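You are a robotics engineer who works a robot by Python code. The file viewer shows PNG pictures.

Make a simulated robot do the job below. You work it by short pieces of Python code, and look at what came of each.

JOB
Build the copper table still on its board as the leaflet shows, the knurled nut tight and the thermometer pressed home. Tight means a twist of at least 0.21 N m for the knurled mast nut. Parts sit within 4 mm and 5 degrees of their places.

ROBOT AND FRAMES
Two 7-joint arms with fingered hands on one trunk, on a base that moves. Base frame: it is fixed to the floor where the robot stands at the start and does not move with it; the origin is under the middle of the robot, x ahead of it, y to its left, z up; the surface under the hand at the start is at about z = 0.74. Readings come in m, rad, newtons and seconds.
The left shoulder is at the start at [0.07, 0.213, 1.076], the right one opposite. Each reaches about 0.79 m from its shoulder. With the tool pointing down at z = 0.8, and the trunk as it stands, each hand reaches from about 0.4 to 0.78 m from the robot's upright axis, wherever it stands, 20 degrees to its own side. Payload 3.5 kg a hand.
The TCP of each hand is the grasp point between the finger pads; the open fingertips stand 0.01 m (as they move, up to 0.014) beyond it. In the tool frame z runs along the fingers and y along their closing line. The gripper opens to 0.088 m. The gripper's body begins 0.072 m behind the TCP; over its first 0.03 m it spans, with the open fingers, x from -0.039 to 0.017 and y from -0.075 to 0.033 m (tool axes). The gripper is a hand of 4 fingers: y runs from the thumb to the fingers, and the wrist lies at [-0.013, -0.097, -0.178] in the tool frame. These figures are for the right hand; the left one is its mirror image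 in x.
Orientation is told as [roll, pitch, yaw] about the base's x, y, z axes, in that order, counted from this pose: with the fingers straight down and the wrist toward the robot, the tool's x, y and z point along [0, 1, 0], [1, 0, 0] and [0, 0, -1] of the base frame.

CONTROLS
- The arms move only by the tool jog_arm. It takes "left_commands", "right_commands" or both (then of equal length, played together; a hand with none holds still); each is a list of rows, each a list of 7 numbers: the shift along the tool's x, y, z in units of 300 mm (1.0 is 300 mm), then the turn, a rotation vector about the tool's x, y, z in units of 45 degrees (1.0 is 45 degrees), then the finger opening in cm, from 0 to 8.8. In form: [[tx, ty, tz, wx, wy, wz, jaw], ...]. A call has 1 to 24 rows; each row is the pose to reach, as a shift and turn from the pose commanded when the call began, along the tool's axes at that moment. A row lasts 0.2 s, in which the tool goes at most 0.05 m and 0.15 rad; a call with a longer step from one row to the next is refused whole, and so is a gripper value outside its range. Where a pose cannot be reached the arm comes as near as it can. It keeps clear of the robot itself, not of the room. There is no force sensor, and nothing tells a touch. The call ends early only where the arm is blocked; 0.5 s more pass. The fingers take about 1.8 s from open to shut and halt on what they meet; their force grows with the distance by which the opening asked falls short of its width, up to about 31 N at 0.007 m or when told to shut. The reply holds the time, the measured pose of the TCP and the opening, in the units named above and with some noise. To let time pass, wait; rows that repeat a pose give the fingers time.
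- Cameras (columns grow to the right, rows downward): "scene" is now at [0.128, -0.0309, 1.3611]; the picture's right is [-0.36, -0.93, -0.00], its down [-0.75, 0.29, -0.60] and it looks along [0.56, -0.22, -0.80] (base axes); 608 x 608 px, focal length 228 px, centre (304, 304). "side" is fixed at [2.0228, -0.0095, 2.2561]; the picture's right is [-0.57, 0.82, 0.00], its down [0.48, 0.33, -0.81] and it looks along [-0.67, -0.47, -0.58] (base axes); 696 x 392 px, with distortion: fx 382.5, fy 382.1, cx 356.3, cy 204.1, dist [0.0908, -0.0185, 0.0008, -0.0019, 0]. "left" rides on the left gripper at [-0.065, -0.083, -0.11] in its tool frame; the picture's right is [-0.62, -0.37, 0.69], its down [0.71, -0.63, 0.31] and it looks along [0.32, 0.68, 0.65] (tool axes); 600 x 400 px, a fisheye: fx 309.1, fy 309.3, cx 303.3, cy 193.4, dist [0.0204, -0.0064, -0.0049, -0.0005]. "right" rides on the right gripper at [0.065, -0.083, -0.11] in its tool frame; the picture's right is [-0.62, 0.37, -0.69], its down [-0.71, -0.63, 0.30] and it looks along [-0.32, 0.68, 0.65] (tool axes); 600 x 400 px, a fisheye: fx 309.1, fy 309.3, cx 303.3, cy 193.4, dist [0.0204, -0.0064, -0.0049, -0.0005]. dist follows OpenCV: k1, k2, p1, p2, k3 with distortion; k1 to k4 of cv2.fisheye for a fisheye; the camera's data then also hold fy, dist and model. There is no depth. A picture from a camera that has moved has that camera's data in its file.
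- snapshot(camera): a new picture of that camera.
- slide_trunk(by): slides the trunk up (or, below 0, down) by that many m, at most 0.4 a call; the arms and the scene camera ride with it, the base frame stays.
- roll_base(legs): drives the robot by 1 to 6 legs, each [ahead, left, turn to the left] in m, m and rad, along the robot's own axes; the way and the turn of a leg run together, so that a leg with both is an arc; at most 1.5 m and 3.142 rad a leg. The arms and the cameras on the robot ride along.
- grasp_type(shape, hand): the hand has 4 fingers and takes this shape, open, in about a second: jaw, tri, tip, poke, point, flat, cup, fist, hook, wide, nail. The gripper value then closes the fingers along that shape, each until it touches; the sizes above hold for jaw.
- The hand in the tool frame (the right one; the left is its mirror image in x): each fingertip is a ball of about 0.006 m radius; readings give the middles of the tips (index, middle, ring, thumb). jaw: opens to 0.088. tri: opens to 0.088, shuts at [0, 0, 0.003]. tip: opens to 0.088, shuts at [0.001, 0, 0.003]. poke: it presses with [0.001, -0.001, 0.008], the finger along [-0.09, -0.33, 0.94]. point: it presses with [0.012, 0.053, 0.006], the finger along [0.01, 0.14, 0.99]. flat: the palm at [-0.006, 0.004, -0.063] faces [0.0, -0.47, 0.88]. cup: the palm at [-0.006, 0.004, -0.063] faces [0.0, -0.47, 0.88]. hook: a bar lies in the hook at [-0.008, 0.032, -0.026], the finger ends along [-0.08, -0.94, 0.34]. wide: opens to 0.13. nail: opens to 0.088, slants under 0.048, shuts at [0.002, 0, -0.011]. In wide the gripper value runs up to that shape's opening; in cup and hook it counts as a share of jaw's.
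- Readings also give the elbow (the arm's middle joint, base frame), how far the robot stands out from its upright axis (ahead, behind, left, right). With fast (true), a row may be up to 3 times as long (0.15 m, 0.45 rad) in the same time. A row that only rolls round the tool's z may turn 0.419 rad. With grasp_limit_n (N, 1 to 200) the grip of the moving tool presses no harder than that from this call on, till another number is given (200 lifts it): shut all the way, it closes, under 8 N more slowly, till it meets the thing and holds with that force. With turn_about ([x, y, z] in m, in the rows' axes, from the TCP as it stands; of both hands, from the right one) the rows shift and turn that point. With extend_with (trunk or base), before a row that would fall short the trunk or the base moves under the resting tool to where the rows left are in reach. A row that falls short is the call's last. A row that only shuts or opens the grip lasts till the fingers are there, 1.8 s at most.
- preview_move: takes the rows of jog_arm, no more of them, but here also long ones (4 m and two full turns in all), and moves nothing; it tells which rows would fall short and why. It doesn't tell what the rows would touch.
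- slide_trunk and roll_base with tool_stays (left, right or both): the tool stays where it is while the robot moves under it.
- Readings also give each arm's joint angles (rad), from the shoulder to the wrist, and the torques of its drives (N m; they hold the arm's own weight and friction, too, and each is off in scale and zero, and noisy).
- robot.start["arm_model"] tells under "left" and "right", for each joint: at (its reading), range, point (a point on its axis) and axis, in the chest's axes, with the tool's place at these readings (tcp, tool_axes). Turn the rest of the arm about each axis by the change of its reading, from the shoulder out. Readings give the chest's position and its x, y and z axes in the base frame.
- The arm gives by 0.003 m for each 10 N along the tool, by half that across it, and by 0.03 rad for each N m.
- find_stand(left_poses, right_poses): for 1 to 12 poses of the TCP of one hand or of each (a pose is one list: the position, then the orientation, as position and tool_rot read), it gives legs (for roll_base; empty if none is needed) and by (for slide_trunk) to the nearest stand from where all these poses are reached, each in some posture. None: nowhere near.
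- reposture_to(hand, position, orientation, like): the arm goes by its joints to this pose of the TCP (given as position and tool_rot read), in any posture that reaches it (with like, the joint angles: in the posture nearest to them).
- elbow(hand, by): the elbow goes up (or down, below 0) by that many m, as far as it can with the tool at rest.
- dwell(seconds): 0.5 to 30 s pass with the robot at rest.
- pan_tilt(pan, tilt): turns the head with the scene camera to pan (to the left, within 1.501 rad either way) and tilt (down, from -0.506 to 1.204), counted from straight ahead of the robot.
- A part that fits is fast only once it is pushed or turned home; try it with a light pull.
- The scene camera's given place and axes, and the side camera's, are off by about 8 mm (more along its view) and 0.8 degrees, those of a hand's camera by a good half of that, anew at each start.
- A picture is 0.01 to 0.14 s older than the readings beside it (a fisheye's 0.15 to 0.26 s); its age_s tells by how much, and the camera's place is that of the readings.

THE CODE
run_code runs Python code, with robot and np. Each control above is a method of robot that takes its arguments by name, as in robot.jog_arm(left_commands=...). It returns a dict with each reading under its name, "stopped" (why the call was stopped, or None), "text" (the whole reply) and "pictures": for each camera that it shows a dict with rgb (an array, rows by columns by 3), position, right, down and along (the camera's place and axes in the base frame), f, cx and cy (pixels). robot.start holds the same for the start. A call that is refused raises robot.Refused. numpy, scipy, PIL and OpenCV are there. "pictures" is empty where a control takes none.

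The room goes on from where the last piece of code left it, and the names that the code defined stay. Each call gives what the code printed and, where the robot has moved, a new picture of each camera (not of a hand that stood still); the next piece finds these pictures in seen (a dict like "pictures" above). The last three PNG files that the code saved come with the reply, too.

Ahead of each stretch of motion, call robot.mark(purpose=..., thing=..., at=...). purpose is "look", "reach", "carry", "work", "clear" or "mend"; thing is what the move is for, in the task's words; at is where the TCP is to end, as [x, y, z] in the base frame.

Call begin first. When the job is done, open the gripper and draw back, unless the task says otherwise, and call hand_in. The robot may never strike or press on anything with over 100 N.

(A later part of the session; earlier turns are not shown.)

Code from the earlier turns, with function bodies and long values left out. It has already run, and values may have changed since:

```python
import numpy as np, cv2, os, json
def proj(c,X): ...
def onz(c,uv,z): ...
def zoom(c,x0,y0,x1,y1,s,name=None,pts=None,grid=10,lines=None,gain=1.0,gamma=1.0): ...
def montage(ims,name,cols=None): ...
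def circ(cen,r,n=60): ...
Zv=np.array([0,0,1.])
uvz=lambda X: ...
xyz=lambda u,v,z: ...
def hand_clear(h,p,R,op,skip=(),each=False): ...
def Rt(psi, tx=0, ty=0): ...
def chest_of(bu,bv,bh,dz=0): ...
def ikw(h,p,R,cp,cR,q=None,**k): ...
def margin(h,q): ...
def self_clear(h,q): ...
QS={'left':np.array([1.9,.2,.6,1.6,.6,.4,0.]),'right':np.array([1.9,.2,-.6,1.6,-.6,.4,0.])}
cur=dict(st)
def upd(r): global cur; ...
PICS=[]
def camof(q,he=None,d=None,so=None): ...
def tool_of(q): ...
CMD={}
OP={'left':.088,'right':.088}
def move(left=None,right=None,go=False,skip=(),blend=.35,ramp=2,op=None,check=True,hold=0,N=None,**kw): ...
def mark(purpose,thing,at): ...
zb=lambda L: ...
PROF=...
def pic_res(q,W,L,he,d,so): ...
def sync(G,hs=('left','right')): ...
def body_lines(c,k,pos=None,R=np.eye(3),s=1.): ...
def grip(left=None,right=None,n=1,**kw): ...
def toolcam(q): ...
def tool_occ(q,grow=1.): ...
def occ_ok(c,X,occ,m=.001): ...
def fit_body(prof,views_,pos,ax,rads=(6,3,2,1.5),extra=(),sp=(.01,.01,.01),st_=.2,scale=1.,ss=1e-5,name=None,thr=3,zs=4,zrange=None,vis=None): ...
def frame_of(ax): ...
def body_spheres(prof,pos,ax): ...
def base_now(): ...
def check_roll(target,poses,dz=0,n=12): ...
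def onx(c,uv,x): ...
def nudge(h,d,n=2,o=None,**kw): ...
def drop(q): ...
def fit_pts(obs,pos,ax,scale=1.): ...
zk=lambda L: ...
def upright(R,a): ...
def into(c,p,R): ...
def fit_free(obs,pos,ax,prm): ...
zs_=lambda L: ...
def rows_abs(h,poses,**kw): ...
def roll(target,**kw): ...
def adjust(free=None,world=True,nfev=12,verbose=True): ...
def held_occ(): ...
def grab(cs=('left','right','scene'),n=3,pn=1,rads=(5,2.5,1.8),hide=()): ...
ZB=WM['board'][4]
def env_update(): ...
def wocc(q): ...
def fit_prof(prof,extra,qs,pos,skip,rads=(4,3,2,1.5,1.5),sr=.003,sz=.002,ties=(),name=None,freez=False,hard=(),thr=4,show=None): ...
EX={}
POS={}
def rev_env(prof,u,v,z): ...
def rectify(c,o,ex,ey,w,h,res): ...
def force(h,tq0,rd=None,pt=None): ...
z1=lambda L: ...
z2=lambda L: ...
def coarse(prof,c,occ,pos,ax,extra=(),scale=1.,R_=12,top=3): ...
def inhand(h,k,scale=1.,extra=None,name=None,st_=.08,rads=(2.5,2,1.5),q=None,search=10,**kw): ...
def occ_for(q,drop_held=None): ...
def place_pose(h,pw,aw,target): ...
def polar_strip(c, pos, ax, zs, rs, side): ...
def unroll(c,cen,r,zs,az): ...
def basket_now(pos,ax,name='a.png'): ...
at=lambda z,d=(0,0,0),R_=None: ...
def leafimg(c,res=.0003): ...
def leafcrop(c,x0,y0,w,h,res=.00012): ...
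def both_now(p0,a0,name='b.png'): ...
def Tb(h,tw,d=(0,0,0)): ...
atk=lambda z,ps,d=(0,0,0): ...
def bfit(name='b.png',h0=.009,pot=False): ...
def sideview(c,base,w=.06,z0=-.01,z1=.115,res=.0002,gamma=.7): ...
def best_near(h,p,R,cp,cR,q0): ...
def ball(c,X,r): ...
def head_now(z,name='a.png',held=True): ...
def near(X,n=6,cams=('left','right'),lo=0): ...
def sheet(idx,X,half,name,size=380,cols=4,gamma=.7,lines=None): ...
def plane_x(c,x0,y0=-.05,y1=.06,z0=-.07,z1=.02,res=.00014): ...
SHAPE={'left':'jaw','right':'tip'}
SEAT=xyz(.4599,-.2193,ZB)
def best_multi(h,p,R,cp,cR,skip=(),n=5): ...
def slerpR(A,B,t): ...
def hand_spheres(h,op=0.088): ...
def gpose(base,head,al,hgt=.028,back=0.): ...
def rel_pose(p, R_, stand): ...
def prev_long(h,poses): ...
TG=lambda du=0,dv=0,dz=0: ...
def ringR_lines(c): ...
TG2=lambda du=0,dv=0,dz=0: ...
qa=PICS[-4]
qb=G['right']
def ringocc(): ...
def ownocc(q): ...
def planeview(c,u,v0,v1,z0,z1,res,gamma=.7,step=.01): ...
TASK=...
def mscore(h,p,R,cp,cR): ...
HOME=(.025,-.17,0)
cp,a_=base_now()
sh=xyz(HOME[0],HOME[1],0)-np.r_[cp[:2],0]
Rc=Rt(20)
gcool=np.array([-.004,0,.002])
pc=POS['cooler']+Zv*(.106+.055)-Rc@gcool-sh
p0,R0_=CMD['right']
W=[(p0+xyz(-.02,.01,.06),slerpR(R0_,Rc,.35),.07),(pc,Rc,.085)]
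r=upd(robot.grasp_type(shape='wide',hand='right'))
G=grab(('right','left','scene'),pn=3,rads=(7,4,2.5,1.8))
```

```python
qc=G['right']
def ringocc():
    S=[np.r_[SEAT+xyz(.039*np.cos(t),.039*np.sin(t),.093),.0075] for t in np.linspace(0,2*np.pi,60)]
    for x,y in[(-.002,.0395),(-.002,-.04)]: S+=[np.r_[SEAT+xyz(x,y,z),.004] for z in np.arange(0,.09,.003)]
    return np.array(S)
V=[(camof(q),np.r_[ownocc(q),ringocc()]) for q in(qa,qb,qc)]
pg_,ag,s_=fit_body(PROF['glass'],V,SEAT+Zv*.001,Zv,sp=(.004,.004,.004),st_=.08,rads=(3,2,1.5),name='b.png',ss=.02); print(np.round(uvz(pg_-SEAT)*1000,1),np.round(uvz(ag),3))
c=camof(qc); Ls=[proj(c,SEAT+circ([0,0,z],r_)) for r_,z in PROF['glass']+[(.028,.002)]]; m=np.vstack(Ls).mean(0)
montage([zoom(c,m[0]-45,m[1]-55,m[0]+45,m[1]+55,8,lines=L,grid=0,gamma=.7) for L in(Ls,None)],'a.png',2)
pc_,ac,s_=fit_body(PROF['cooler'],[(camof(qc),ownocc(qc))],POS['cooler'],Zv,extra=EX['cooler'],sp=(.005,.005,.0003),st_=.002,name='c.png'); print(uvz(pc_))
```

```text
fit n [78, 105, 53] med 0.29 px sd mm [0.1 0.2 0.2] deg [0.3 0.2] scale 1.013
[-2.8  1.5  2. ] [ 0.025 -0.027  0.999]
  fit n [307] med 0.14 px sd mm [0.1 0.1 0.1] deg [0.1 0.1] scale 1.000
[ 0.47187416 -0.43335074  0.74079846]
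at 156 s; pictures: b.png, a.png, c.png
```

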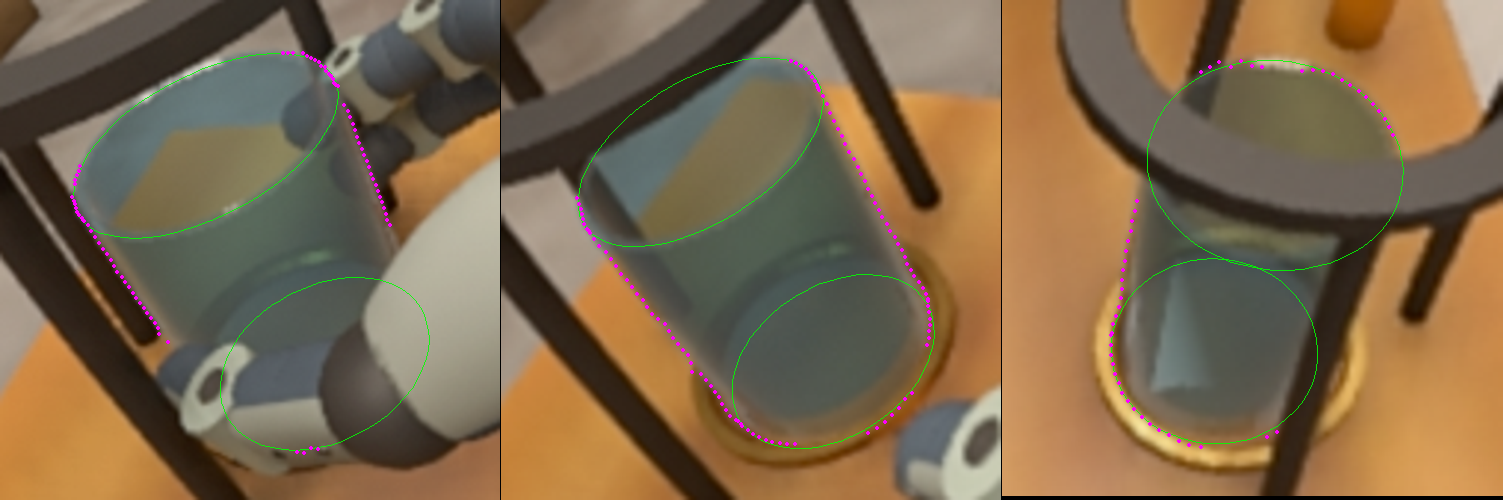

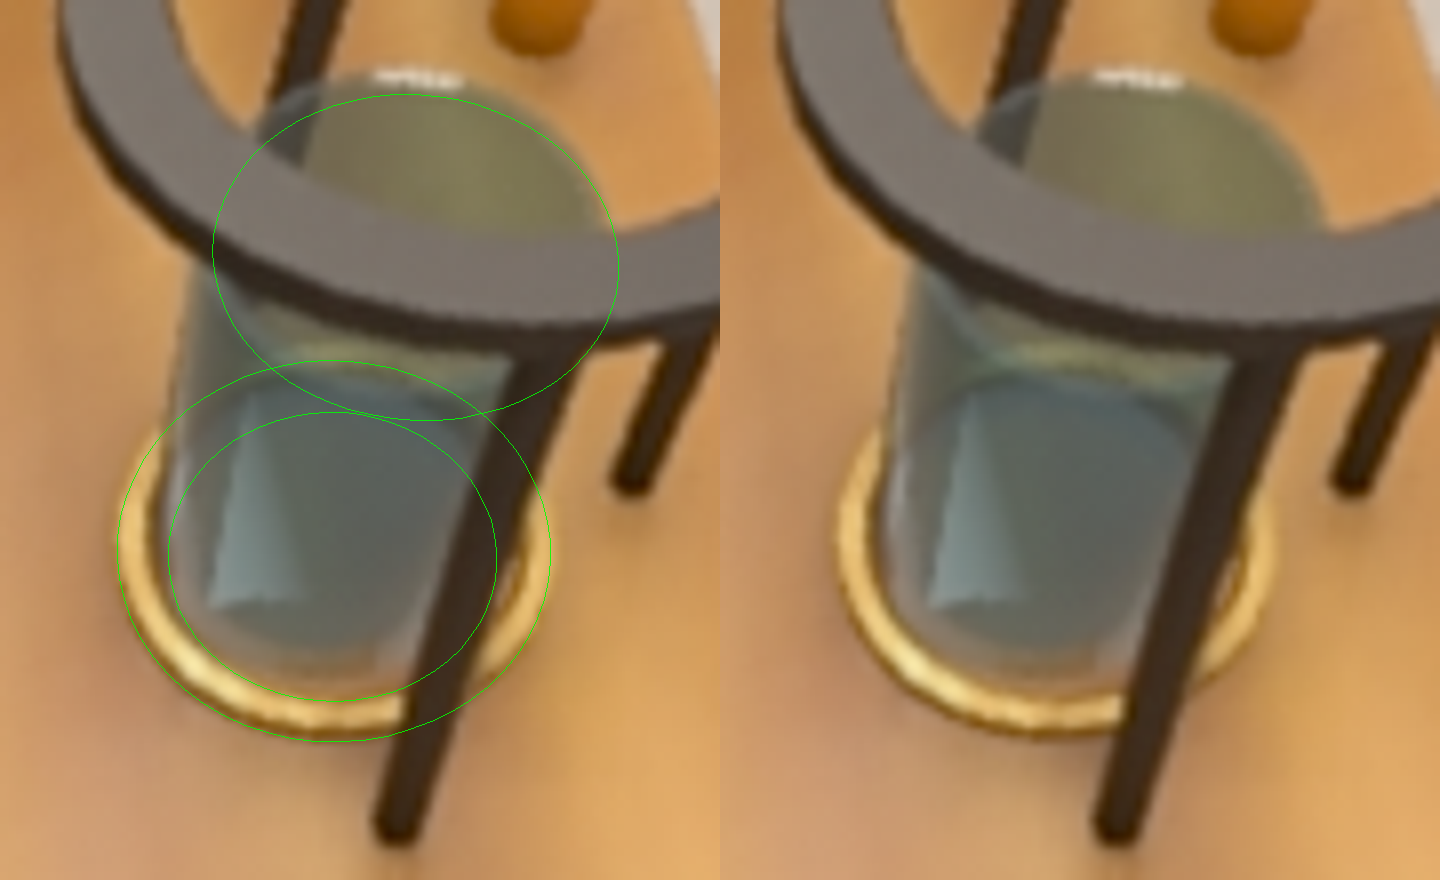

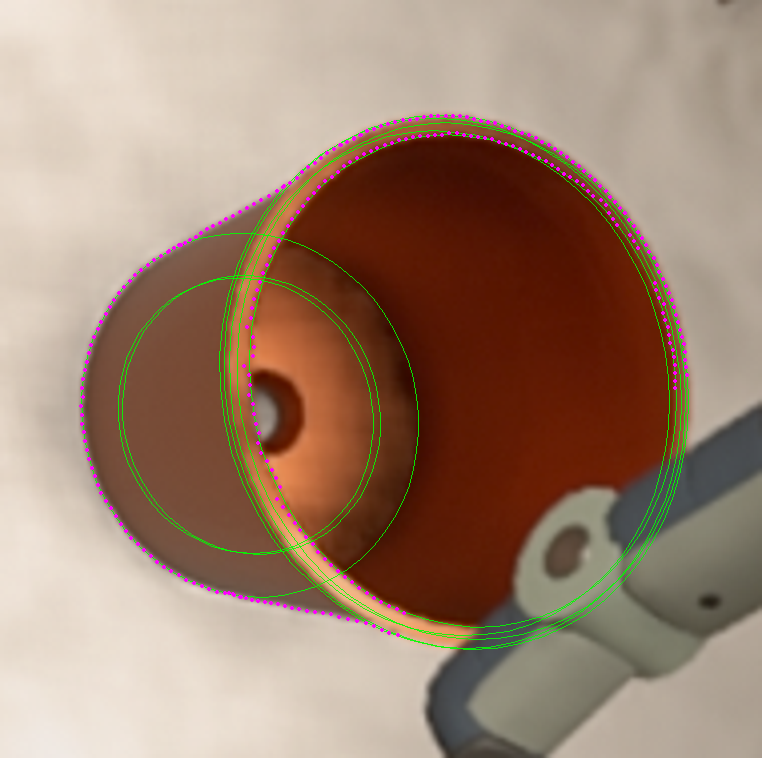

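```python
QS_=[PICS[i] for i in(40,89,25,38,36,34)]
pgt,PG,EG=fit_prof([(.0213,0),(.0229,.0547)],[(.0213,.0547),(.0197,.005)],QS_,POS['glass'],('glass','basket'),name='a.png',show=3,rads=(2,1.5,1.2,1.),ties=((1,2,1),),thr=3)
for VV in (V,V[1:]):
    pg_,ag,s_=fit_body(PG,VV,SEAT+xyz(-.002,.001,.002),Zv,extra=EG,sp=(.004,.004,.004),st_=.08,rads=(2.5,2,1.5,1.),name='b.png' if len(VV)==3 else None,thr=2); print(np.round(uvz(pg_-SEAT)*1000,1),np.round(uvz(ag),3))
```

```text
pos [ 0.6007 -0.2678  0.7401] n [346, 113, 177, 170, 135, 137] med 0.27
[[0.0215, 0.0], [0.0224, 0.0555], [0.0218, 0.0557], [0.0199, 0.0046]]
  fit n [122, 152, 91] med 0.34 px sd mm [0.1 0.1 0.1] deg [0.1 0.1] scale 1.000
[-2.4  0.9  3.5] [-0.021  0.019  1.   ]
  fit n [170, 91] med 0.38 px sd mm [0.1 0.1 0.1] deg [0.2 0.1] scale 1.000
[-2.   0.5  3.7] [-0.025  0.016  1.   ]
at 156 s; pictures: a.png, b.png
```

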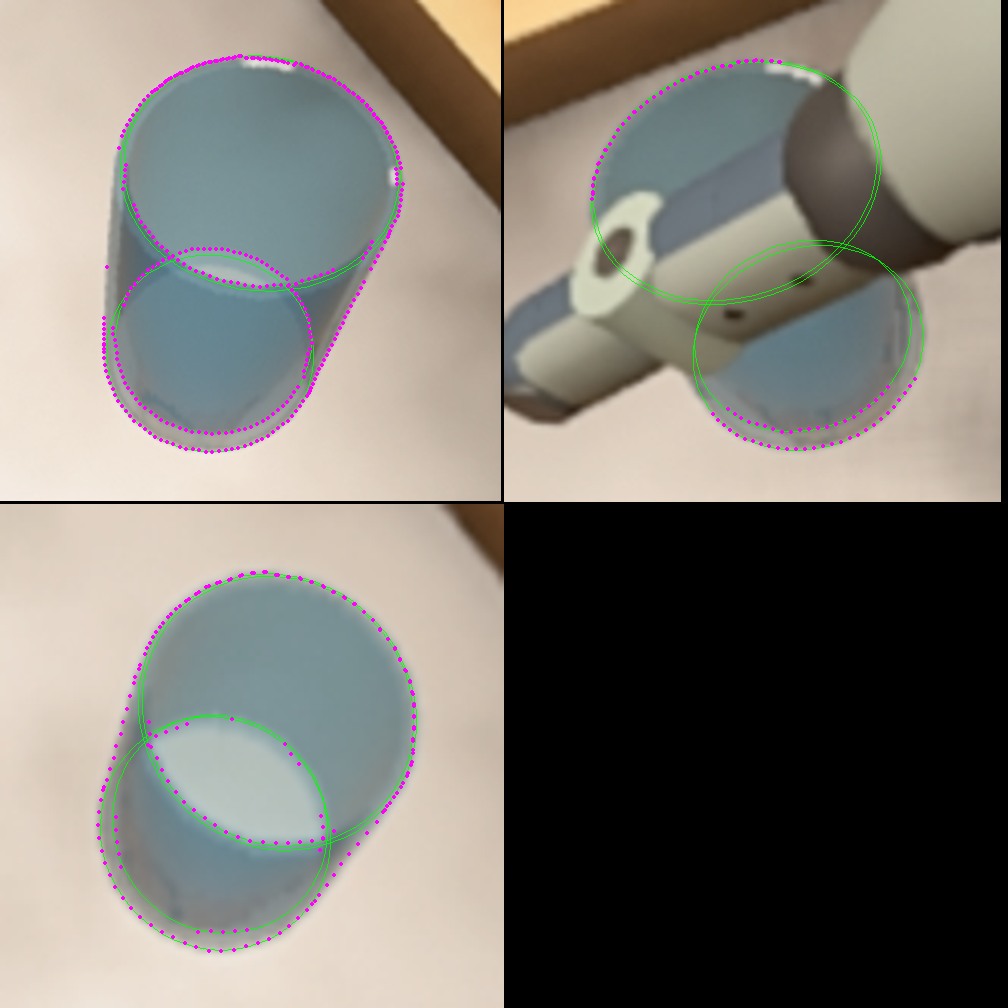

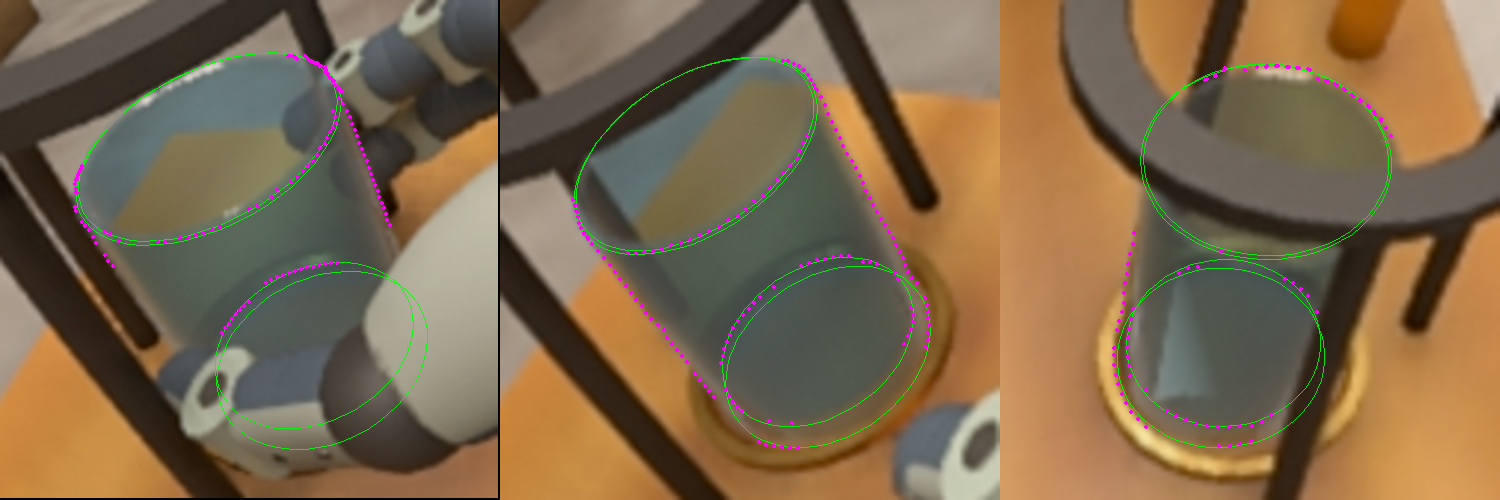

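```python
GOFF=xyz(-.0025,.0011,0); GC=SEAT+GOFF; PH=np.degrees(np.arctan2(-.0011,.0025)); print(PH)
pd=xyz(np.cos(np.radians(PH)),np.sin(np.radians(PH)),0)
cp0=np.array(cur['chest position']); cR=np.array(cur['chest axes']).T
def push_pose(h,psi,pitch,z,fi=1):
    R_=Rt(psi,pitch*sgn); S=hand_spheres(h,0.); P=S[:,:3]@R_.T; j=fi*11+8   # DIP of that finger
    p=np.r_[GC[:2],z]-pd*.06; p[:2]-=P[j,:2]
    for _ in range(4):
        X=p+P; m=X[:,2]<ZB+.062; rr=.0215+.0014*(X[:,2]-ZB)/.055; d=np.hypot(*(X[:,:2]-GC[:2]).T)-rr-S[:,3]; k=np.where(m)[0][d[m].argmin()]; p=p+pd*d[k]
    a=uvz(GC-X[k]); return p,R_,k,np.degrees(np.arctan2(a[1],a[0])),X[k,2]-ZB
sgn=1 if uvz(Rt(0,30)[:,2])[0]>0 else -1
SH0=dict(SHAPE); SHAPE.update(left='jaw',right='jaw')
for h,pss,fi in(('left',(-10,-24,-40),1),('right',(-24,-10,5),1)):
  for psi in pss:
    for pitch in(22,30,38):
        p,R_,k,azi,zc=push_pose(h,psi,pitch,ZB+.014,fi); hc=hand_clear(h,p+pd*.004,R_,0.,('glass','board','table')); b=best_multi(h,p,R_,cp0,cR,n=4); b2=best_multi(h,p-pd*.02,R_,cp0,cR,n=4)
        print(h,psi,pitch,np.round(uvz(p),3),'k',k,'az %.0f zc %.3f'%(azi,zc),'clear %.4f %s'%hc,None if b is None else (round(b[0],2),np.round(b[1],2).tolist()),None if b2 is None else round(b2[0],2))
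SHAPE.update(SH0)
```

```text
-23.749494492866763
left -10 22 [ 0.415 -0.213  0.767] k 16 az -25 zc 0.048 clear -0.0018 ringR (np.float64(0.26), [0.81, 0.25, 1.73, 2.12, 0.92, 1.75, -0.93]) 0.19
left -10 30 [ 0.418 -0.214  0.767] k 19 az -24 zc 0.029 clear 0.0042 ringR (np.float64(0.16), [0.93, 0.21, 1.55, 2.08, 1.07, 1.85, -0.62]) 0.07
left -10 38 [ 0.42  -0.214  0.767] k 19 az -24 zc 0.030 clear 0.0119 ringR (np.float64(0.06), [1.06, 0.15, 1.31, 2.04, 0.99, 1.95, -0.45]) 0.05
left -24 22 [ 0.414 -0.209  0.767] k 16 az -25 zc 0.048 clear -0.0014 ringR (np.float64(0.28), [1.43, 0.26, 0.83, 2.21, -0.64, 1.43, -1.7]) 0.26
left -24 30 [ 0.417 -0.21   0.767] k 19 az -24 zc 0.029 clear 0.0045 ringR (np.float64(0.15), [1.37, 0.15, 1.14, 2.16, 1.12, 1.59, -0.18]) 0.23
left -24 38 [ 0.419 -0.211  0.767] k 19 az -24 zc 0.030 clear 0.0122 ringR None None
left -40 22 [ 0.414 -0.204  0.767] k 27 az -55 zc 0.048 clear -0.0018 ringR (np.float64(0.27), [0.38, 0.54, 2.05, 2.24, 0.05, 1.01, -2.43]) 0.21
left -40 30 [ 0.416 -0.206  0.767] k 30 az -52 zc 0.029 clear 0.0044 ringR (np.float64(0.28), [0.25, 0.54, 2.04, 2.22, -0.23, 0.81, -2.72]) 0.21
left -40 38 [ 0.418 -0.207  0.767] k 30 az -52 zc 0.030 clear 0.0111 ringR (np.float64(0.21), [0.27, 0.59, 1.91, 2.18, -0.43, 0.59, -2.79]) 0.13
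right -24 22 [ 0.421 -0.192  0.767] k 16 az -23 zc 0.048 clear -0.0014 ringR None None
right -24 30 [ 0.424 -0.194  0.767] k 19 az -24 zc 0.029 clear 0.0045 ringR None None
right -24 38 [ 0.426 -0.195  0.767] k 19 az -24 zc 0.030 clear 0.0123 ringR None None
right -10 22 [ 0.418 -0.195  0.767] k 16 az -23 zc 0.048 clear -0.0017 ringR None None
right -10 30 [ 0.421 -0.196  0.767] k 19 az -24 zc 0.029 clear 0.0041 ringR None None
right -10 38 [ 0.424 -0.196  0.767] k 19 az -24 zc 0.030 clear 0.0118 ringR None None
right 5 22 [ 0.412 -0.197  0.767] k 27 az 5 zc 0.048 clear -0.0013 ringR (np.float64(0.2), [1.62, 0.12, 0.54, 2.31, -0.79, 1.77, -1.33]) 0.17
right 5 30 [ 0.415 -0.197  0.767] k 30 az 2 zc 0.029 clear 0.0046 ringR (np.float64(0.16), [1.4, 0.32, 0.91, 2.3, 0.19, 1.84, -0.8]) 0.09
right 5 38 [ 0.417 -0.197  0.767] k 30 az 2 zc 0.030 clear 0.0124 ringR None None
at 156 s; pictures: none, as the robot has not moved
```

```python
def push_pose2(h,psi,pitch,ztip,op):
    R_=Rt(psi,pitch*sgn); S=hand_spheres(h,op); j=21
    X=np.r_[GC[:2],ZB+ztip]-pd*(.0217+.006); return X-R_@S[j,:3],R_
SHAPE.update(left='jaw',right='jaw')
for h,pss in(('left',(-15,-24,-33)),('right',(-24,-14))):
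  for psi in pss:
    for pitch in(0,6):
        p,R_=push_pose2(h,psi,pitch,.017+.0017*pitch,.086); hc=hand_clear(h,p+pd*.004,R_,.086,('glass',),each=True); b=best_multi(h,p,R_,cp0,cR,n=4); b2=best_multi(h,p-pd*.03+Zv*.1,R_,cp0,cR,n=4)
        print(h,psi,pitch,np.round(uvz(p),3),{k:float(v) for k,v in hc.items()},None if b is None else (round(b[0],2),np.round(b[1],2).tolist()),None if b2 is None else round(b2[0],2))
SHAPE.update(SH0); print(cur['left_joint angles'])
```

```text
left -15 0 [ 0.382 -0.203  0.773] {'table': 0.024, 'board': 0.011, 'ringR': 0.002} (np.float64(0.21), [1.91, -0.19, 1.05, 2.16, 1.21, 0.6, 0.51]) 0.12
left -15 6 [ 0.382 -0.203  0.778] {'table': 0.025, 'board': 0.021, 'ringR': 0.008} (np.float64(0.12), [1.93, -0.28, 1.02, 2.21, 1.31, 0.69, 0.7]) None
left -24 0 [ 0.384 -0.195  0.773] {'table': 0.024, 'board': 0.011, 'ringR': 0.002} (np.float64(0.3), [1.82, -0.01, 1.11, 2.2, 1.16, 0.7, 0.18]) 0.08
left -24 6 [ 0.384 -0.195  0.778] {'table': 0.025, 'board': 0.021, 'ringR': 0.008} (np.float64(0.25), [1.85, -0.09, 1.05, 2.26, 1.22, 0.82, 0.36]) None
left -33 0 [ 0.386 -0.188  0.773] {'table': 0.024, 'board': 0.011, 'ringR': 0.002} (np.float64(0.29), [1.62, 0.22, 1.28, 2.22, 1.17, 0.76, -0.25]) None
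left -33 6 [ 0.386 -0.188  0.778] {'table': 0.025, 'board': 0.021, 'ringR': 0.008} (np.float64(0.23), [1.57, 0.25, 1.29, 2.28, 1.2, 0.92, -0.23]) None
right -24 0 [ 0.391 -0.179  0.773] {'table': 0.024, 'board': 0.011, 'ringR': 0.002} (np.float64(0.03), [2.04, -0.37, 0.96, 2.1, 1.3, 0.19, 1.25]) 0.11
right -24 6 [ 0.391 -0.179  0.778] {'table': 0.025, 'board': 0.021, 'ringR': 0.008} None -0.0
right -14 0 [ 0.387 -0.186  0.773] {'table': 0.024, 'board': 0.011, 'ringR': 0.002} (np.float64(0.08), [2.04, -0.32, 0.94, 2.2, 1.28, 0.34, 1.15]) 0.09
right -14 6 [ 0.387 -0.186  0.778] {'table': 0.025, 'board': 0.021, 'ringR': 0.008} None -0.05
[2.7, 1.187, 0.763, 1.881, 1.021, -0.555, -1.6]
at 156 s; pictures: none, as the robot has not moved
```

```python
pP,RP=push_pose2('left',-26,4,.024,.086)
W=[(xyz(.385,.04,.97),Rt(-52),.075),(xyz(.35,-.09,.885),Rt(-42),.086),(pP-pd*.028+Zv*.03,Rt(-30,2*sgn),.086,.8),(pP-pd*.009,RP,.086,.4)]
PO=move(left=W,hold=2)
print([(round(float(hand_clear('left',p,R_,o)[0]),3),hand_clear('left',p,R_,o)[1]) for p,R_,o in PO['left']])
print(prev_long('left',[(w[0],w[1]) for w in W]+[(pP+pd*.005,RP)]))
```

```text
left 16 rows; hand (-0.006, 'head', 4) arm (0.07, 'head', 7) held (9.0,) ikerr 0.0782 margin 0.02 [ 1.86 -0.05  1.04  2.29  1.16  0.8   0.28]
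preview: left hand would fall short: row 6, 7, 8, 9, 10, 11, 12, 13, 14, 15, 16 (row 6: joint 4 at its end (1 is at the shoulder); short by 0.043 m and 0.052 rad; another posture of the arm reaches the last pose; with extend_with the robot looks for a place from which the rows are in reach)
[(0.087, 'head'), (0.064, 'head'), (0.032, 'head'), (0.012, 'head'), (-0.006, 'head'), (-0.001, 'head'), (0.008, 'pot'), (0.031, 'pot'), (0.038, 'ringR'), (0.023, 'ringR'), (0.018, 'ringR'), (0.018, 'ringR'), (0.012, 'glass'), (0.01, 'glass'), (0.01, 'glass'), (0.01, 'glass')]
left hand would fall short: row 2, 3, 4, 5 (row 2: joint 4 at its end (1 is at the shoulder); short by 0.118 m and 0.122 rad; another posture of the arm reaches the last pose; with extend_with the robot looks for a place from which the rows are in reach)
at 156 s; pictures: scene, side
```

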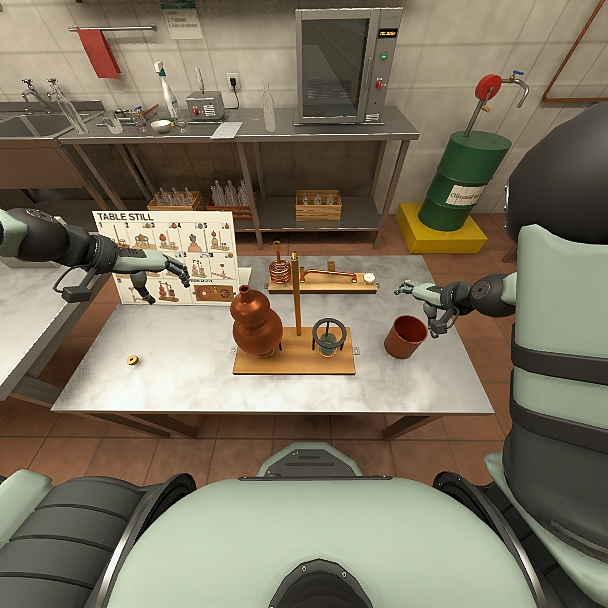

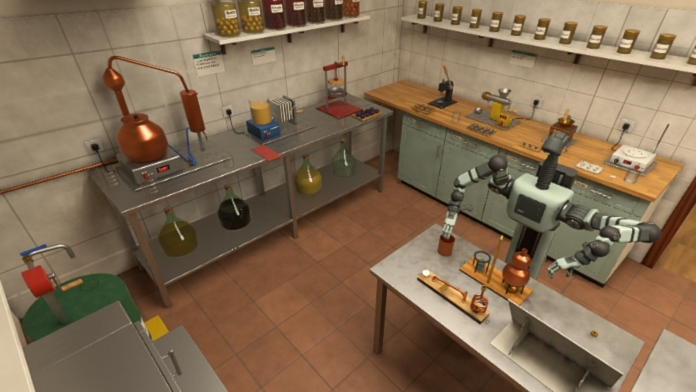

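```python
SHAPE['right']='tip'
def push_pose3(psi,pitch,ztip,op=.08):
    R_=Rt(psi,pitch*sgn); X=np.r_[GC[:2],ZB+ztip]-pd*(.0217+.006); return X-R_@np.array([.001,op/2+.006,.003]),R_
for psi in(5,15,25):
  for pitch in(0,5):
    pP,RP=push_pose3(psi,pitch,.016+.0014*pitch); hc=hand_clear('right',pP+pd*.004,RP,.08,('glass',),each=True)
    P=[(xyz(.42,-.31,.90),RP),(pP-pd*.024+Zv*.10,RP),(pP-pd*.024+Zv*.03,RP),(pP-pd*.008,RP),(pP+pd*.005,RP)]
    print(psi,pitch,np.round(uvz(pP),3),{k:float(v) for k,v in hc.items()},prev_long('right',P)[:260])
SHAPE['right']='wide'
```

```text
5 0 [ 0.386 -0.212  0.772] {'table': 0.023, 'board': 0.01, 'ringR': -0.004} right hand would fall short: row 1, 2, 3 (row 1: joint 4 at its end (1 is at the shoulder); short by 0.018 m and 0.035 rad; another posture of the arm reaches the last pose; with extend_with the robot looks for a place from which the rows are in reach)
5 5 [ 0.386 -0.212  0.775] {'table': 0.023, 'board': 0.017, 'ringR': 0.002} right hand would fall short: row 1, 2, 3, 4, 5 (row 1: the arm would meet the robot's body; short by 0.052 m and 0.105 rad; another posture of the arm reaches the last pose; with extend_with the robot looks for a place from which the rows are in reach)
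15 0 [ 0.388 -0.22   0.772] {'table': 0.023, 'board': 0.01, 'ringR': -0.006} right hand would fall short: row 1, 2, 3, 4, 5 (row 1: the arm would meet the robot's body; short by 0.016 m and 0.017 rad; another posture of the arm reaches the last pose; with extend_with the robot looks for a place from which the rows are in reach)
15 5 [ 0.388 -0.22   0.775] {'table': 0.023, 'board': 0.017, 'ringR': -0.001} right hand would fall short: row 1, 2, 3, 4, 5 (row 1: the arm would meet the robot's body; short by 0.037 m and 0.035 rad; another posture of the arm reaches the last pose; with extend_with the robot looks for a place from which the rows are in reach)
25 0 [ 0.391 -0.227  0.772] {'table': 0.023, 'board': 0.01, 'ringR': -0.008} right hand would fall short: row 2, 3, 4, 5 (row 2: the arm would meet the robot's body; short by 0.101 m and 0.0 rad; another posture of the arm reaches the last pose; with extend_with the robot looks for a place from which the rows are in reach)
25 5 [ 0.391 -0.227  0.775] {'table': 0.023, 'board': 0.017, 'ringR': -0.004} right hand would fall short: row 1, 2, 3, 4, 5 (row 1: the arm would meet the robot's body; short by 0.023 m and 0.017 rad; another posture of the arm reaches the last pose; with extend_with the robot looks for a place from which the rows are in reach)
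at 156 s; pictures: scene, side
```

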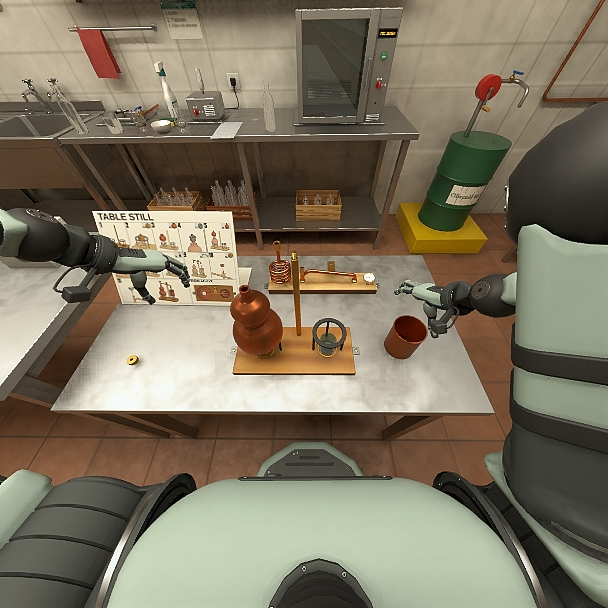

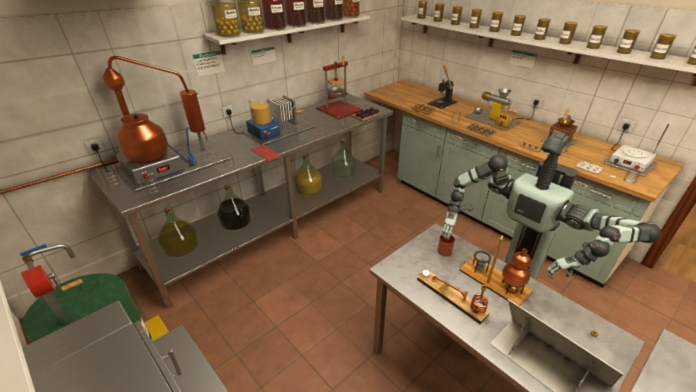

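```python
for psi,pitch in((-26,4),(-33,5),(-20,4)):
    pP,RP=push_pose2('left',psi,pitch,.017+.0017*pitch,.086)
    W=[(xyz(.46,.06,1.06),Rt(-50),.07),(xyz(.43,-.08,1.065),Rt(-48),.075),(xyz(.39,-.185,.96),Rt(-45),.08),(pP-pd*.024+Zv*.085,Rt(-40),.086),(pP-pd*.02+Zv*.03,Rt(psi-4,pitch*sgn*.7),.086,.8),(pP-pd*.009,RP,.086,.4)]
    PO=move(left=W,hold=1)
    print([(round(float(hand_clear('left',p,R_,o)[0]),3)) for p,R_,o in PO['left']])
for ps in(20,35):
    print(prev_long('right',[(POS['cooler']+Zv*.096,Rt(20)),(POS['cooler']+Zv*.225,Rt(20)),(xyz(.46,-.219,.965),Rt(ps)),(xyz(.46,-.219,.94),Rt(ps))]))
```

```text
left 17 rows; hand (-0.001, 'ringR', 11) arm (0.103, 'head', 16) held (9.0,) ikerr 0.0000 margin 0.10 [ 1.96 -0.12  0.96  2.29  1.03  0.78  0.31]
preview: every row is in reach
[0.088, 0.071, 0.058, 0.033, 0.035, 0.043, 0.03, 0.043, 0.066, 0.077, 0.032, -0.001, 0.007, 0.014, 0.012, 0.01, 0.01]
left 17 rows; hand (-0.001, 'ringR', 11) arm (0.082, 'head', 16) held (9.0,) ikerr 0.0000 margin 0.09 [ 1.9   0.05  0.96  2.32  0.88  0.85 -0.05]
preview: every row is in reach
[0.088, 0.072, 0.061, 0.034, 0.034, 0.045, 0.03, 0.041, 0.064, 0.081, 0.036, -0.001, 0.007, 0.013, 0.012, 0.01, 0.01]
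left 18 rows; hand (-0.0, 'ringR', 11) arm (0.119, 'head', 11) held (9.0,) ikerr 0.0000 margin 0.10 [ 2.   -0.25  0.96  2.26  1.12  0.71  0.56]
preview: every row is in reach
[0.088, 0.072, 0.059, 0.034, 0.034, 0.044, 0.03, 0.042, 0.065, 0.079, 0.034, -0.0, 0.002, 0.009, 0.014, 0.012, 0.01, 0.01]
every row is in reach
every row is in reach
at 156 s; pictures: scene, side
```

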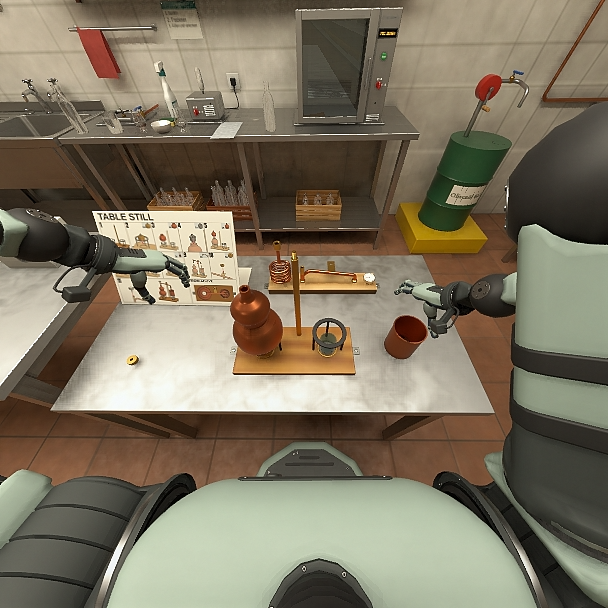

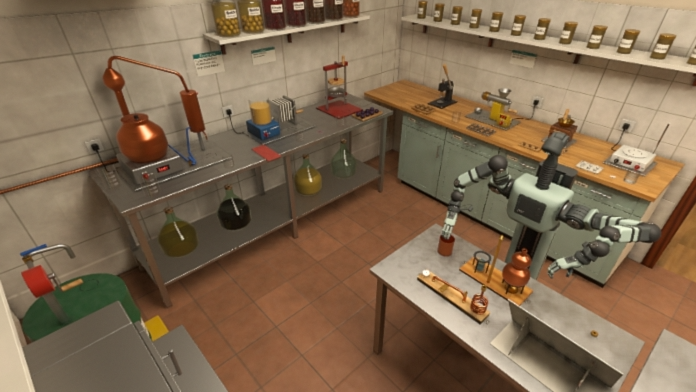

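```python
pP,RP=push_pose2('left',-28,5,.0255,.086)
W=[(xyz(.46,.06,1.06),Rt(-50),.05),(xyz(.43,-.08,1.065),Rt(-48),.04),(xyz(.385,-.183,.96),Rt(-46),.03),(pP-pd*.024+Zv*.085,Rt(-42),.03),(pP-pd*.02+Zv*.03,Rt(-33,3*sgn),.05,.8),(pP-pd*.009,RP,.086,.4)]
PO=move(left=W,hold=2)
cl=[(round(float(hand_clear('left',p,R_,o)[0]),3)) for p,R_,o in PO['left']]; print(cl)
txt=prev_long('left',[(w[0],w[1]) for w in W]+[(pP+pd*.005,RP)]); print(txt)
if min(cl)>=.008 and 'every row' in txt:
    mark('mend','glass',pP+pd*.003)
    r=move(left=W,hold=2,go=True,check=False); print(r['left_fingertips'],r['left_joint angles'])
    G=grab(('right','left','scene'),pn=1.5); sync(G)
    p0,R0_=CMD['left']; T=p0+np.array(r['left_fingertips'])@R0_.T-GC; print(np.round(np.c_[T@pd,T@np.cross(Zv,pd),T[:,2]]*1000,1))
```

```text
left 20 rows; hand (0.01, 'glass', 17) arm (0.097, 'head', 19) held (9.0,) ikerr 0.0000 margin 0.09 [ 1.94 -0.08  0.96  2.31  1.01  0.83  0.24]
preview: every row is in reach
[0.089, 0.075, 0.065, 0.038, 0.032, 0.04, 0.043, 0.047, 0.068, 0.085, 0.045, 0.023, 0.015, 0.015, 0.016, 0.017, 0.012, 0.01, 0.01, 0.01]
every row is in reach
left at [ 0.3763 -0.1883  0.7776] read-cmd mm [ 0.7 -2.5 -0.2] mrad [ 5.  3. -4.] w 0.0814 t 160.9
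NOTE ["left joints allow a turn about the tool's z of: [0.0, -0.175]"]
[[-0.0049, 0.048, 0.0035], [0.0093, 0.0477, 0.0041], [0.0226, 0.05, 0.0007], [0.0003, -0.0484, 0.0016]] [2.033, -0.154, 0.885, 2.321, 0.901, 0.812, 0.279]
[(102, 0.14), (69, 0.18), (229, 0.11)]
{'right': [0.2, -0.3, 0.5, -0.5, -1.3, -0.3], 'left': [0.6, -0.8, -0.1, -1.0, 0.1, 0.5], 'scene': [-0.1, 0.1, -0.0, 0.0, -0.1, 0.3]}
sync left [ 0.6 -3.1  0.1] [ 8.  0. -1.]
sync right [ 0.  -1.6 -0.4] [ 2.  0. -0.]
[[ -36.9  -16.5   24.8]
 [ -36.1   -2.3   24.3]
 [ -33.1   10.8   28. ]
 [-132.4   -4.    18.7]]
at 161 s; pictures: scene, left, side
```

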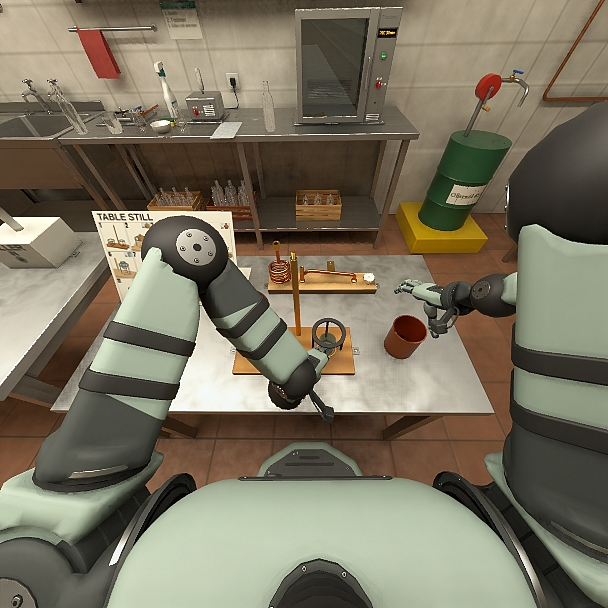

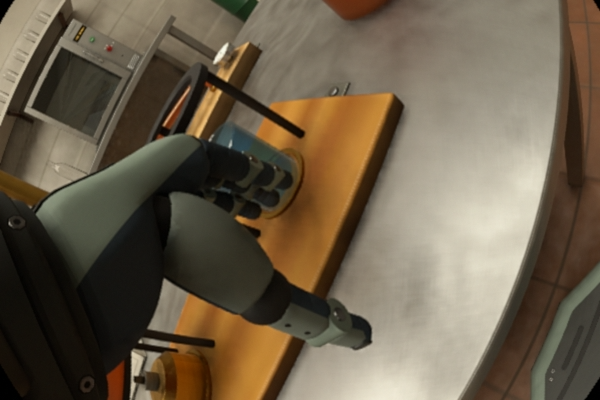

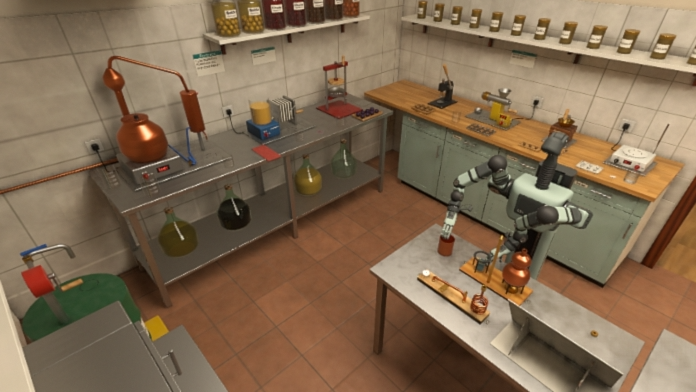

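```python
def gview(G,name,ref=None):
    ims=[]
    for h,hw in(('left',55),('right',45)):
        c=camof(G[h]); Ls=[proj(c,SEAT+circ([0,0,z],r_)) for r_,z in PROF['glass']]; m=np.vstack(Ls).mean(0)
        ims+=[zoom(c,m[0]-hw,m[1]-hw,m[0]+hw,m[1]+hw,380/hw,lines=Ls,grid=0,gamma=.6)]
    montage(ims,name,2)
gview(G,'a.png'); G0=G
```

```text
at 161 s; pictures: a.png
```

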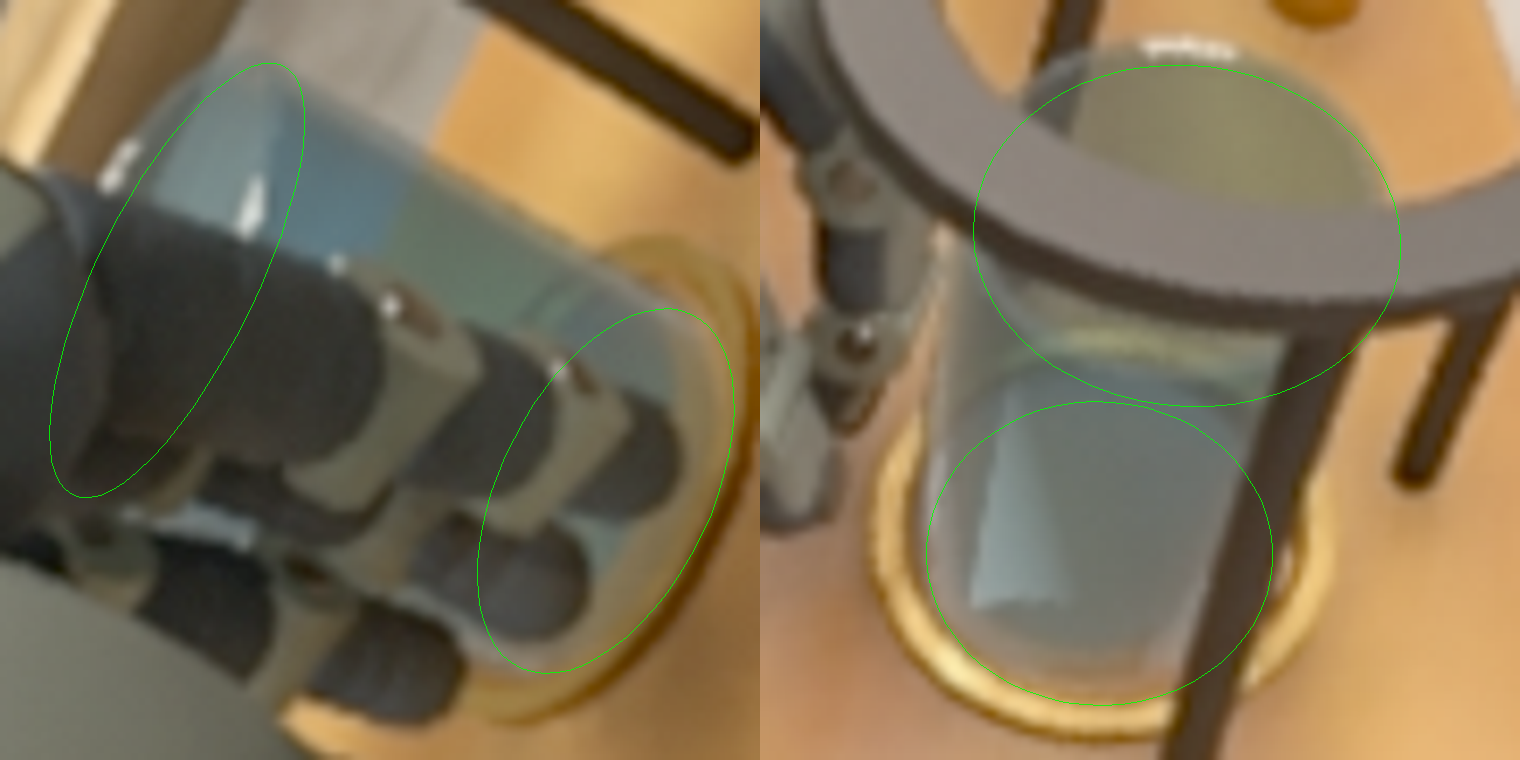

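```python
p0,R0_=CMD['left']; lf=np.cross(Zv,pd); ps=p0-lf*.010-Zv*.004
P=[(p0-lf*.005-Zv*.002,R0_,.086),(ps+pd*.002,R0_,.086),(ps+pd*.0045,R0_,.086),(ps+pd*.0065,R0_,.086),(ps+pd*.008,R0_,.086),(ps+pd*.008,R0_,.086),(ps+pd*.008,R0_,.086)]
print([hand_clear('left',p,R_,.084,('glass',)) for p,R_,o in P[-2:]])
r=rows_abs('left',P)
G=grab(('right','left'),pn=1.5); sync(G,('left',))
p0,R0_=CMD['left']; T=p0+np.array(r['left_fingertips'])@R0_.T-SEAT; print(np.round(np.c_[T@pd,T@np.cross(Zv,pd),T[:,2]]*1000,1))
gview(G,'a.png')
```

```text
[(np.float64(0.009649304918052356), 'ringR'), (np.float64(0.009649304918052356), 'ringR')]
left at [ 0.3802 -0.2038  0.7737] read-cmd [1.9 2.9 0.6] [-3.  2. -3.] w 0.0814 tq [10.09, 1.93, 2.59, -1.08, 0.3, 0.33, 0.12] t 162.4
[(98, 0.13), (79, 0.32)]
{'right': [-0.0, -0.2, 0.5, -0.6, -0.9, -0.3], 'left': [-0.3, -1.1, 2.2, 0.5, -0.2, -0.2]}
sync left [ 4.3  0.8 -1.2] [-3.  1. -1.]
[[ -28.   -24.1   19.7]
 [ -27.2   -9.9   19.1]
 [ -24.2    3.2   22.7]
 [-123.6  -11.6   13.5]]
at 162 s; pictures: scene, left, side, a.png
```

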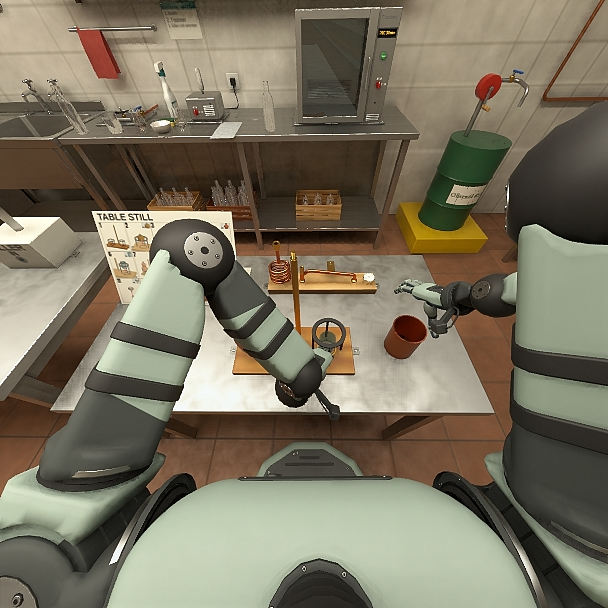

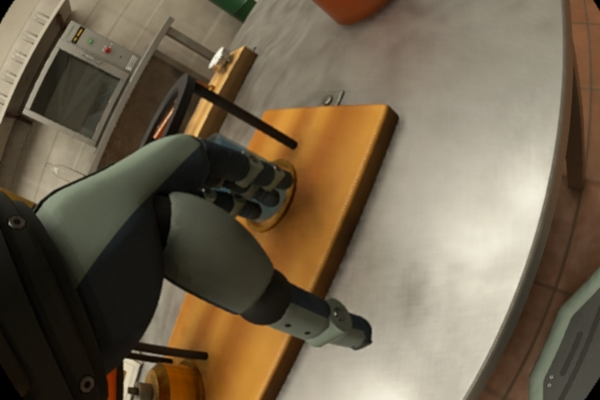

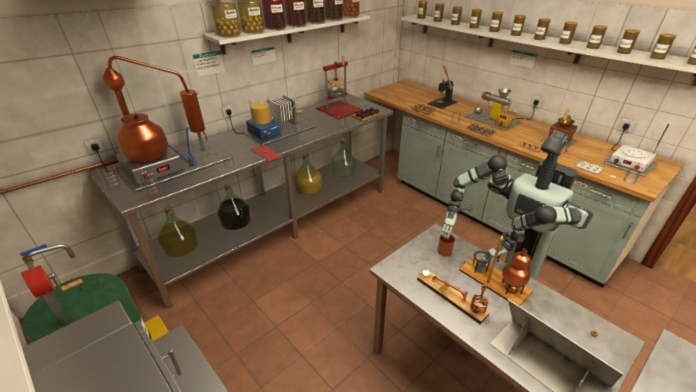

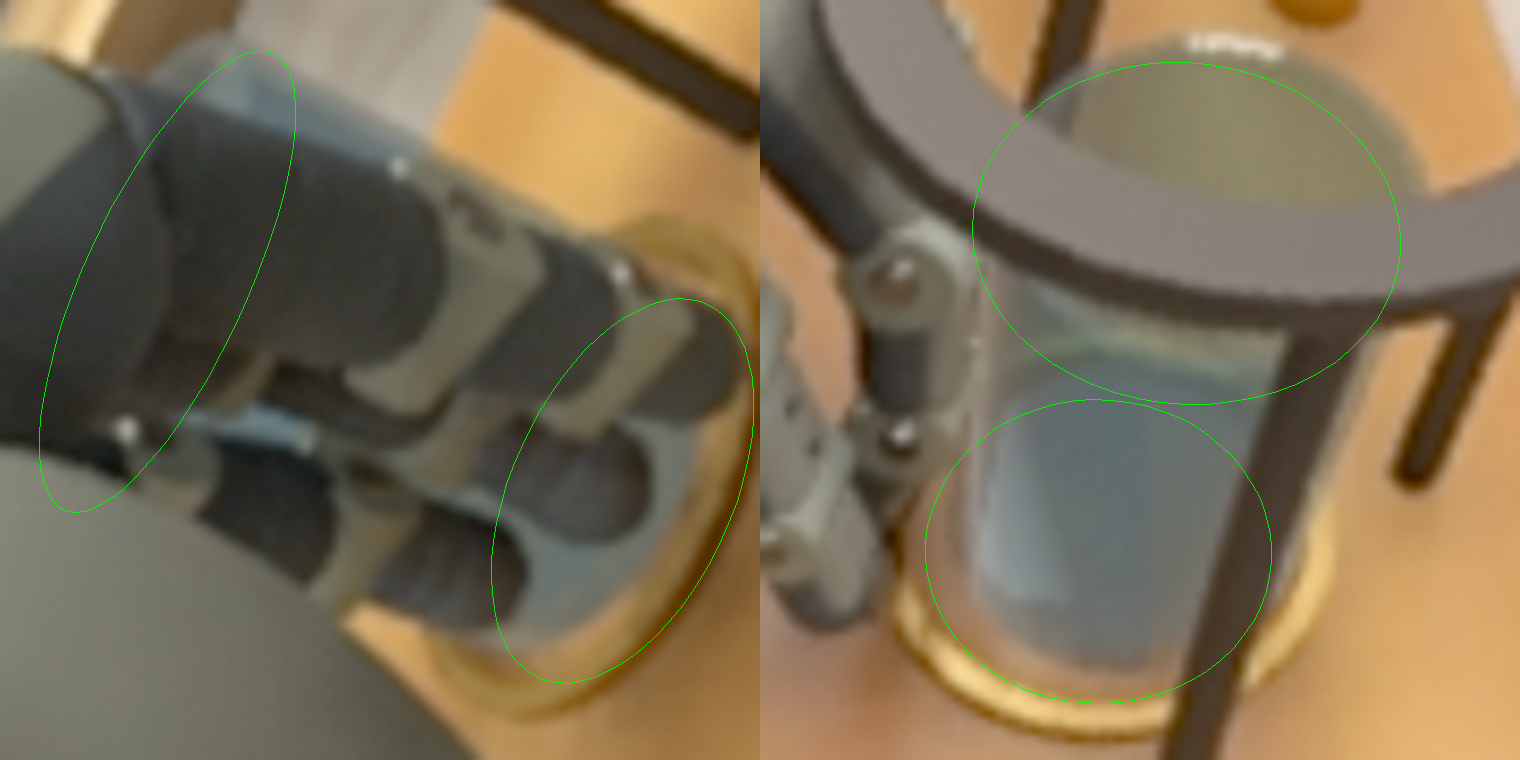

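```python
def gfit(G,p0_,name='b.png'):
    V=[]
    for h in('right','left'):
        q=G[h]; o=[ownocc(q),ringocc()]; pl,Rl=tool_of(G['left']); S=hand_spheres('left',.082); o.append(np.c_[pl+S[:,:3]@Rl.T,S[:,3]*1.15]); V.append((camof(q),np.vstack(o)))
    p,a,s_=fit_body(PROF['glass'],V,p0_,Zv,sp=(.004,.004,.002),st_=.01,rads=(3,2,1.5),name=name,thr=2); print(np.round(uvz(p-SEAT)*1000,1),np.round(uvz(a),3)); return p
pa=gfit(G0,SEAT+xyz(-.0025,.001,.0035),'a.png'); pb=gfit(G,SEAT+xyz(.0025,0,.0035))
# shift of the far-rim highlight in the unmoved right camera
for GG in(G0,G):
    c=camof(GG['right']); u,v=proj(c,SEAT+xyz(0.004,.022,.058))[0]; I=c['rgb'][int(v)-6:int(v)+7,int(u)-16:int(u)+17].astype(float).min(2); w=np.clip(I-I.max()*.7,0,None); yy,xx=np.mgrid[:I.shape[0],:I.shape[1]]
    px=(int(u)-16+(w*xx).sum()/w.sum(),int(v)-6+(w*yy).sum()/w.sum()); print(px,np.round(uvz(np.ravel(onz(c,px,ZB+.058))-SEAT)*1000,1))
```

```text
fit n [46, 63] med 0.32 px sd mm [0.2 0.1 0.1] deg [0.2 0.4] scale 1.000
[-3.5  0.3  4.6] [-0.003  0.006  1.   ]
  fit n [49, 43] med 0.34 px sd mm [0.2 0.2 0.1] deg [0.3 0.4] scale 1.000
[ 3.8 -0.8  3.4] [-0.022  0.01   1.   ]
(np.float64(86.0028901734104), np.float64(21.143063583815028)) [ 3.4 21.9 58. ]
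(np.float64(91.67753789618742), np.float64(20.854846118511713)) [ 8.8 21.2 58. ]
at 162 s; pictures: a.png, b.png
```

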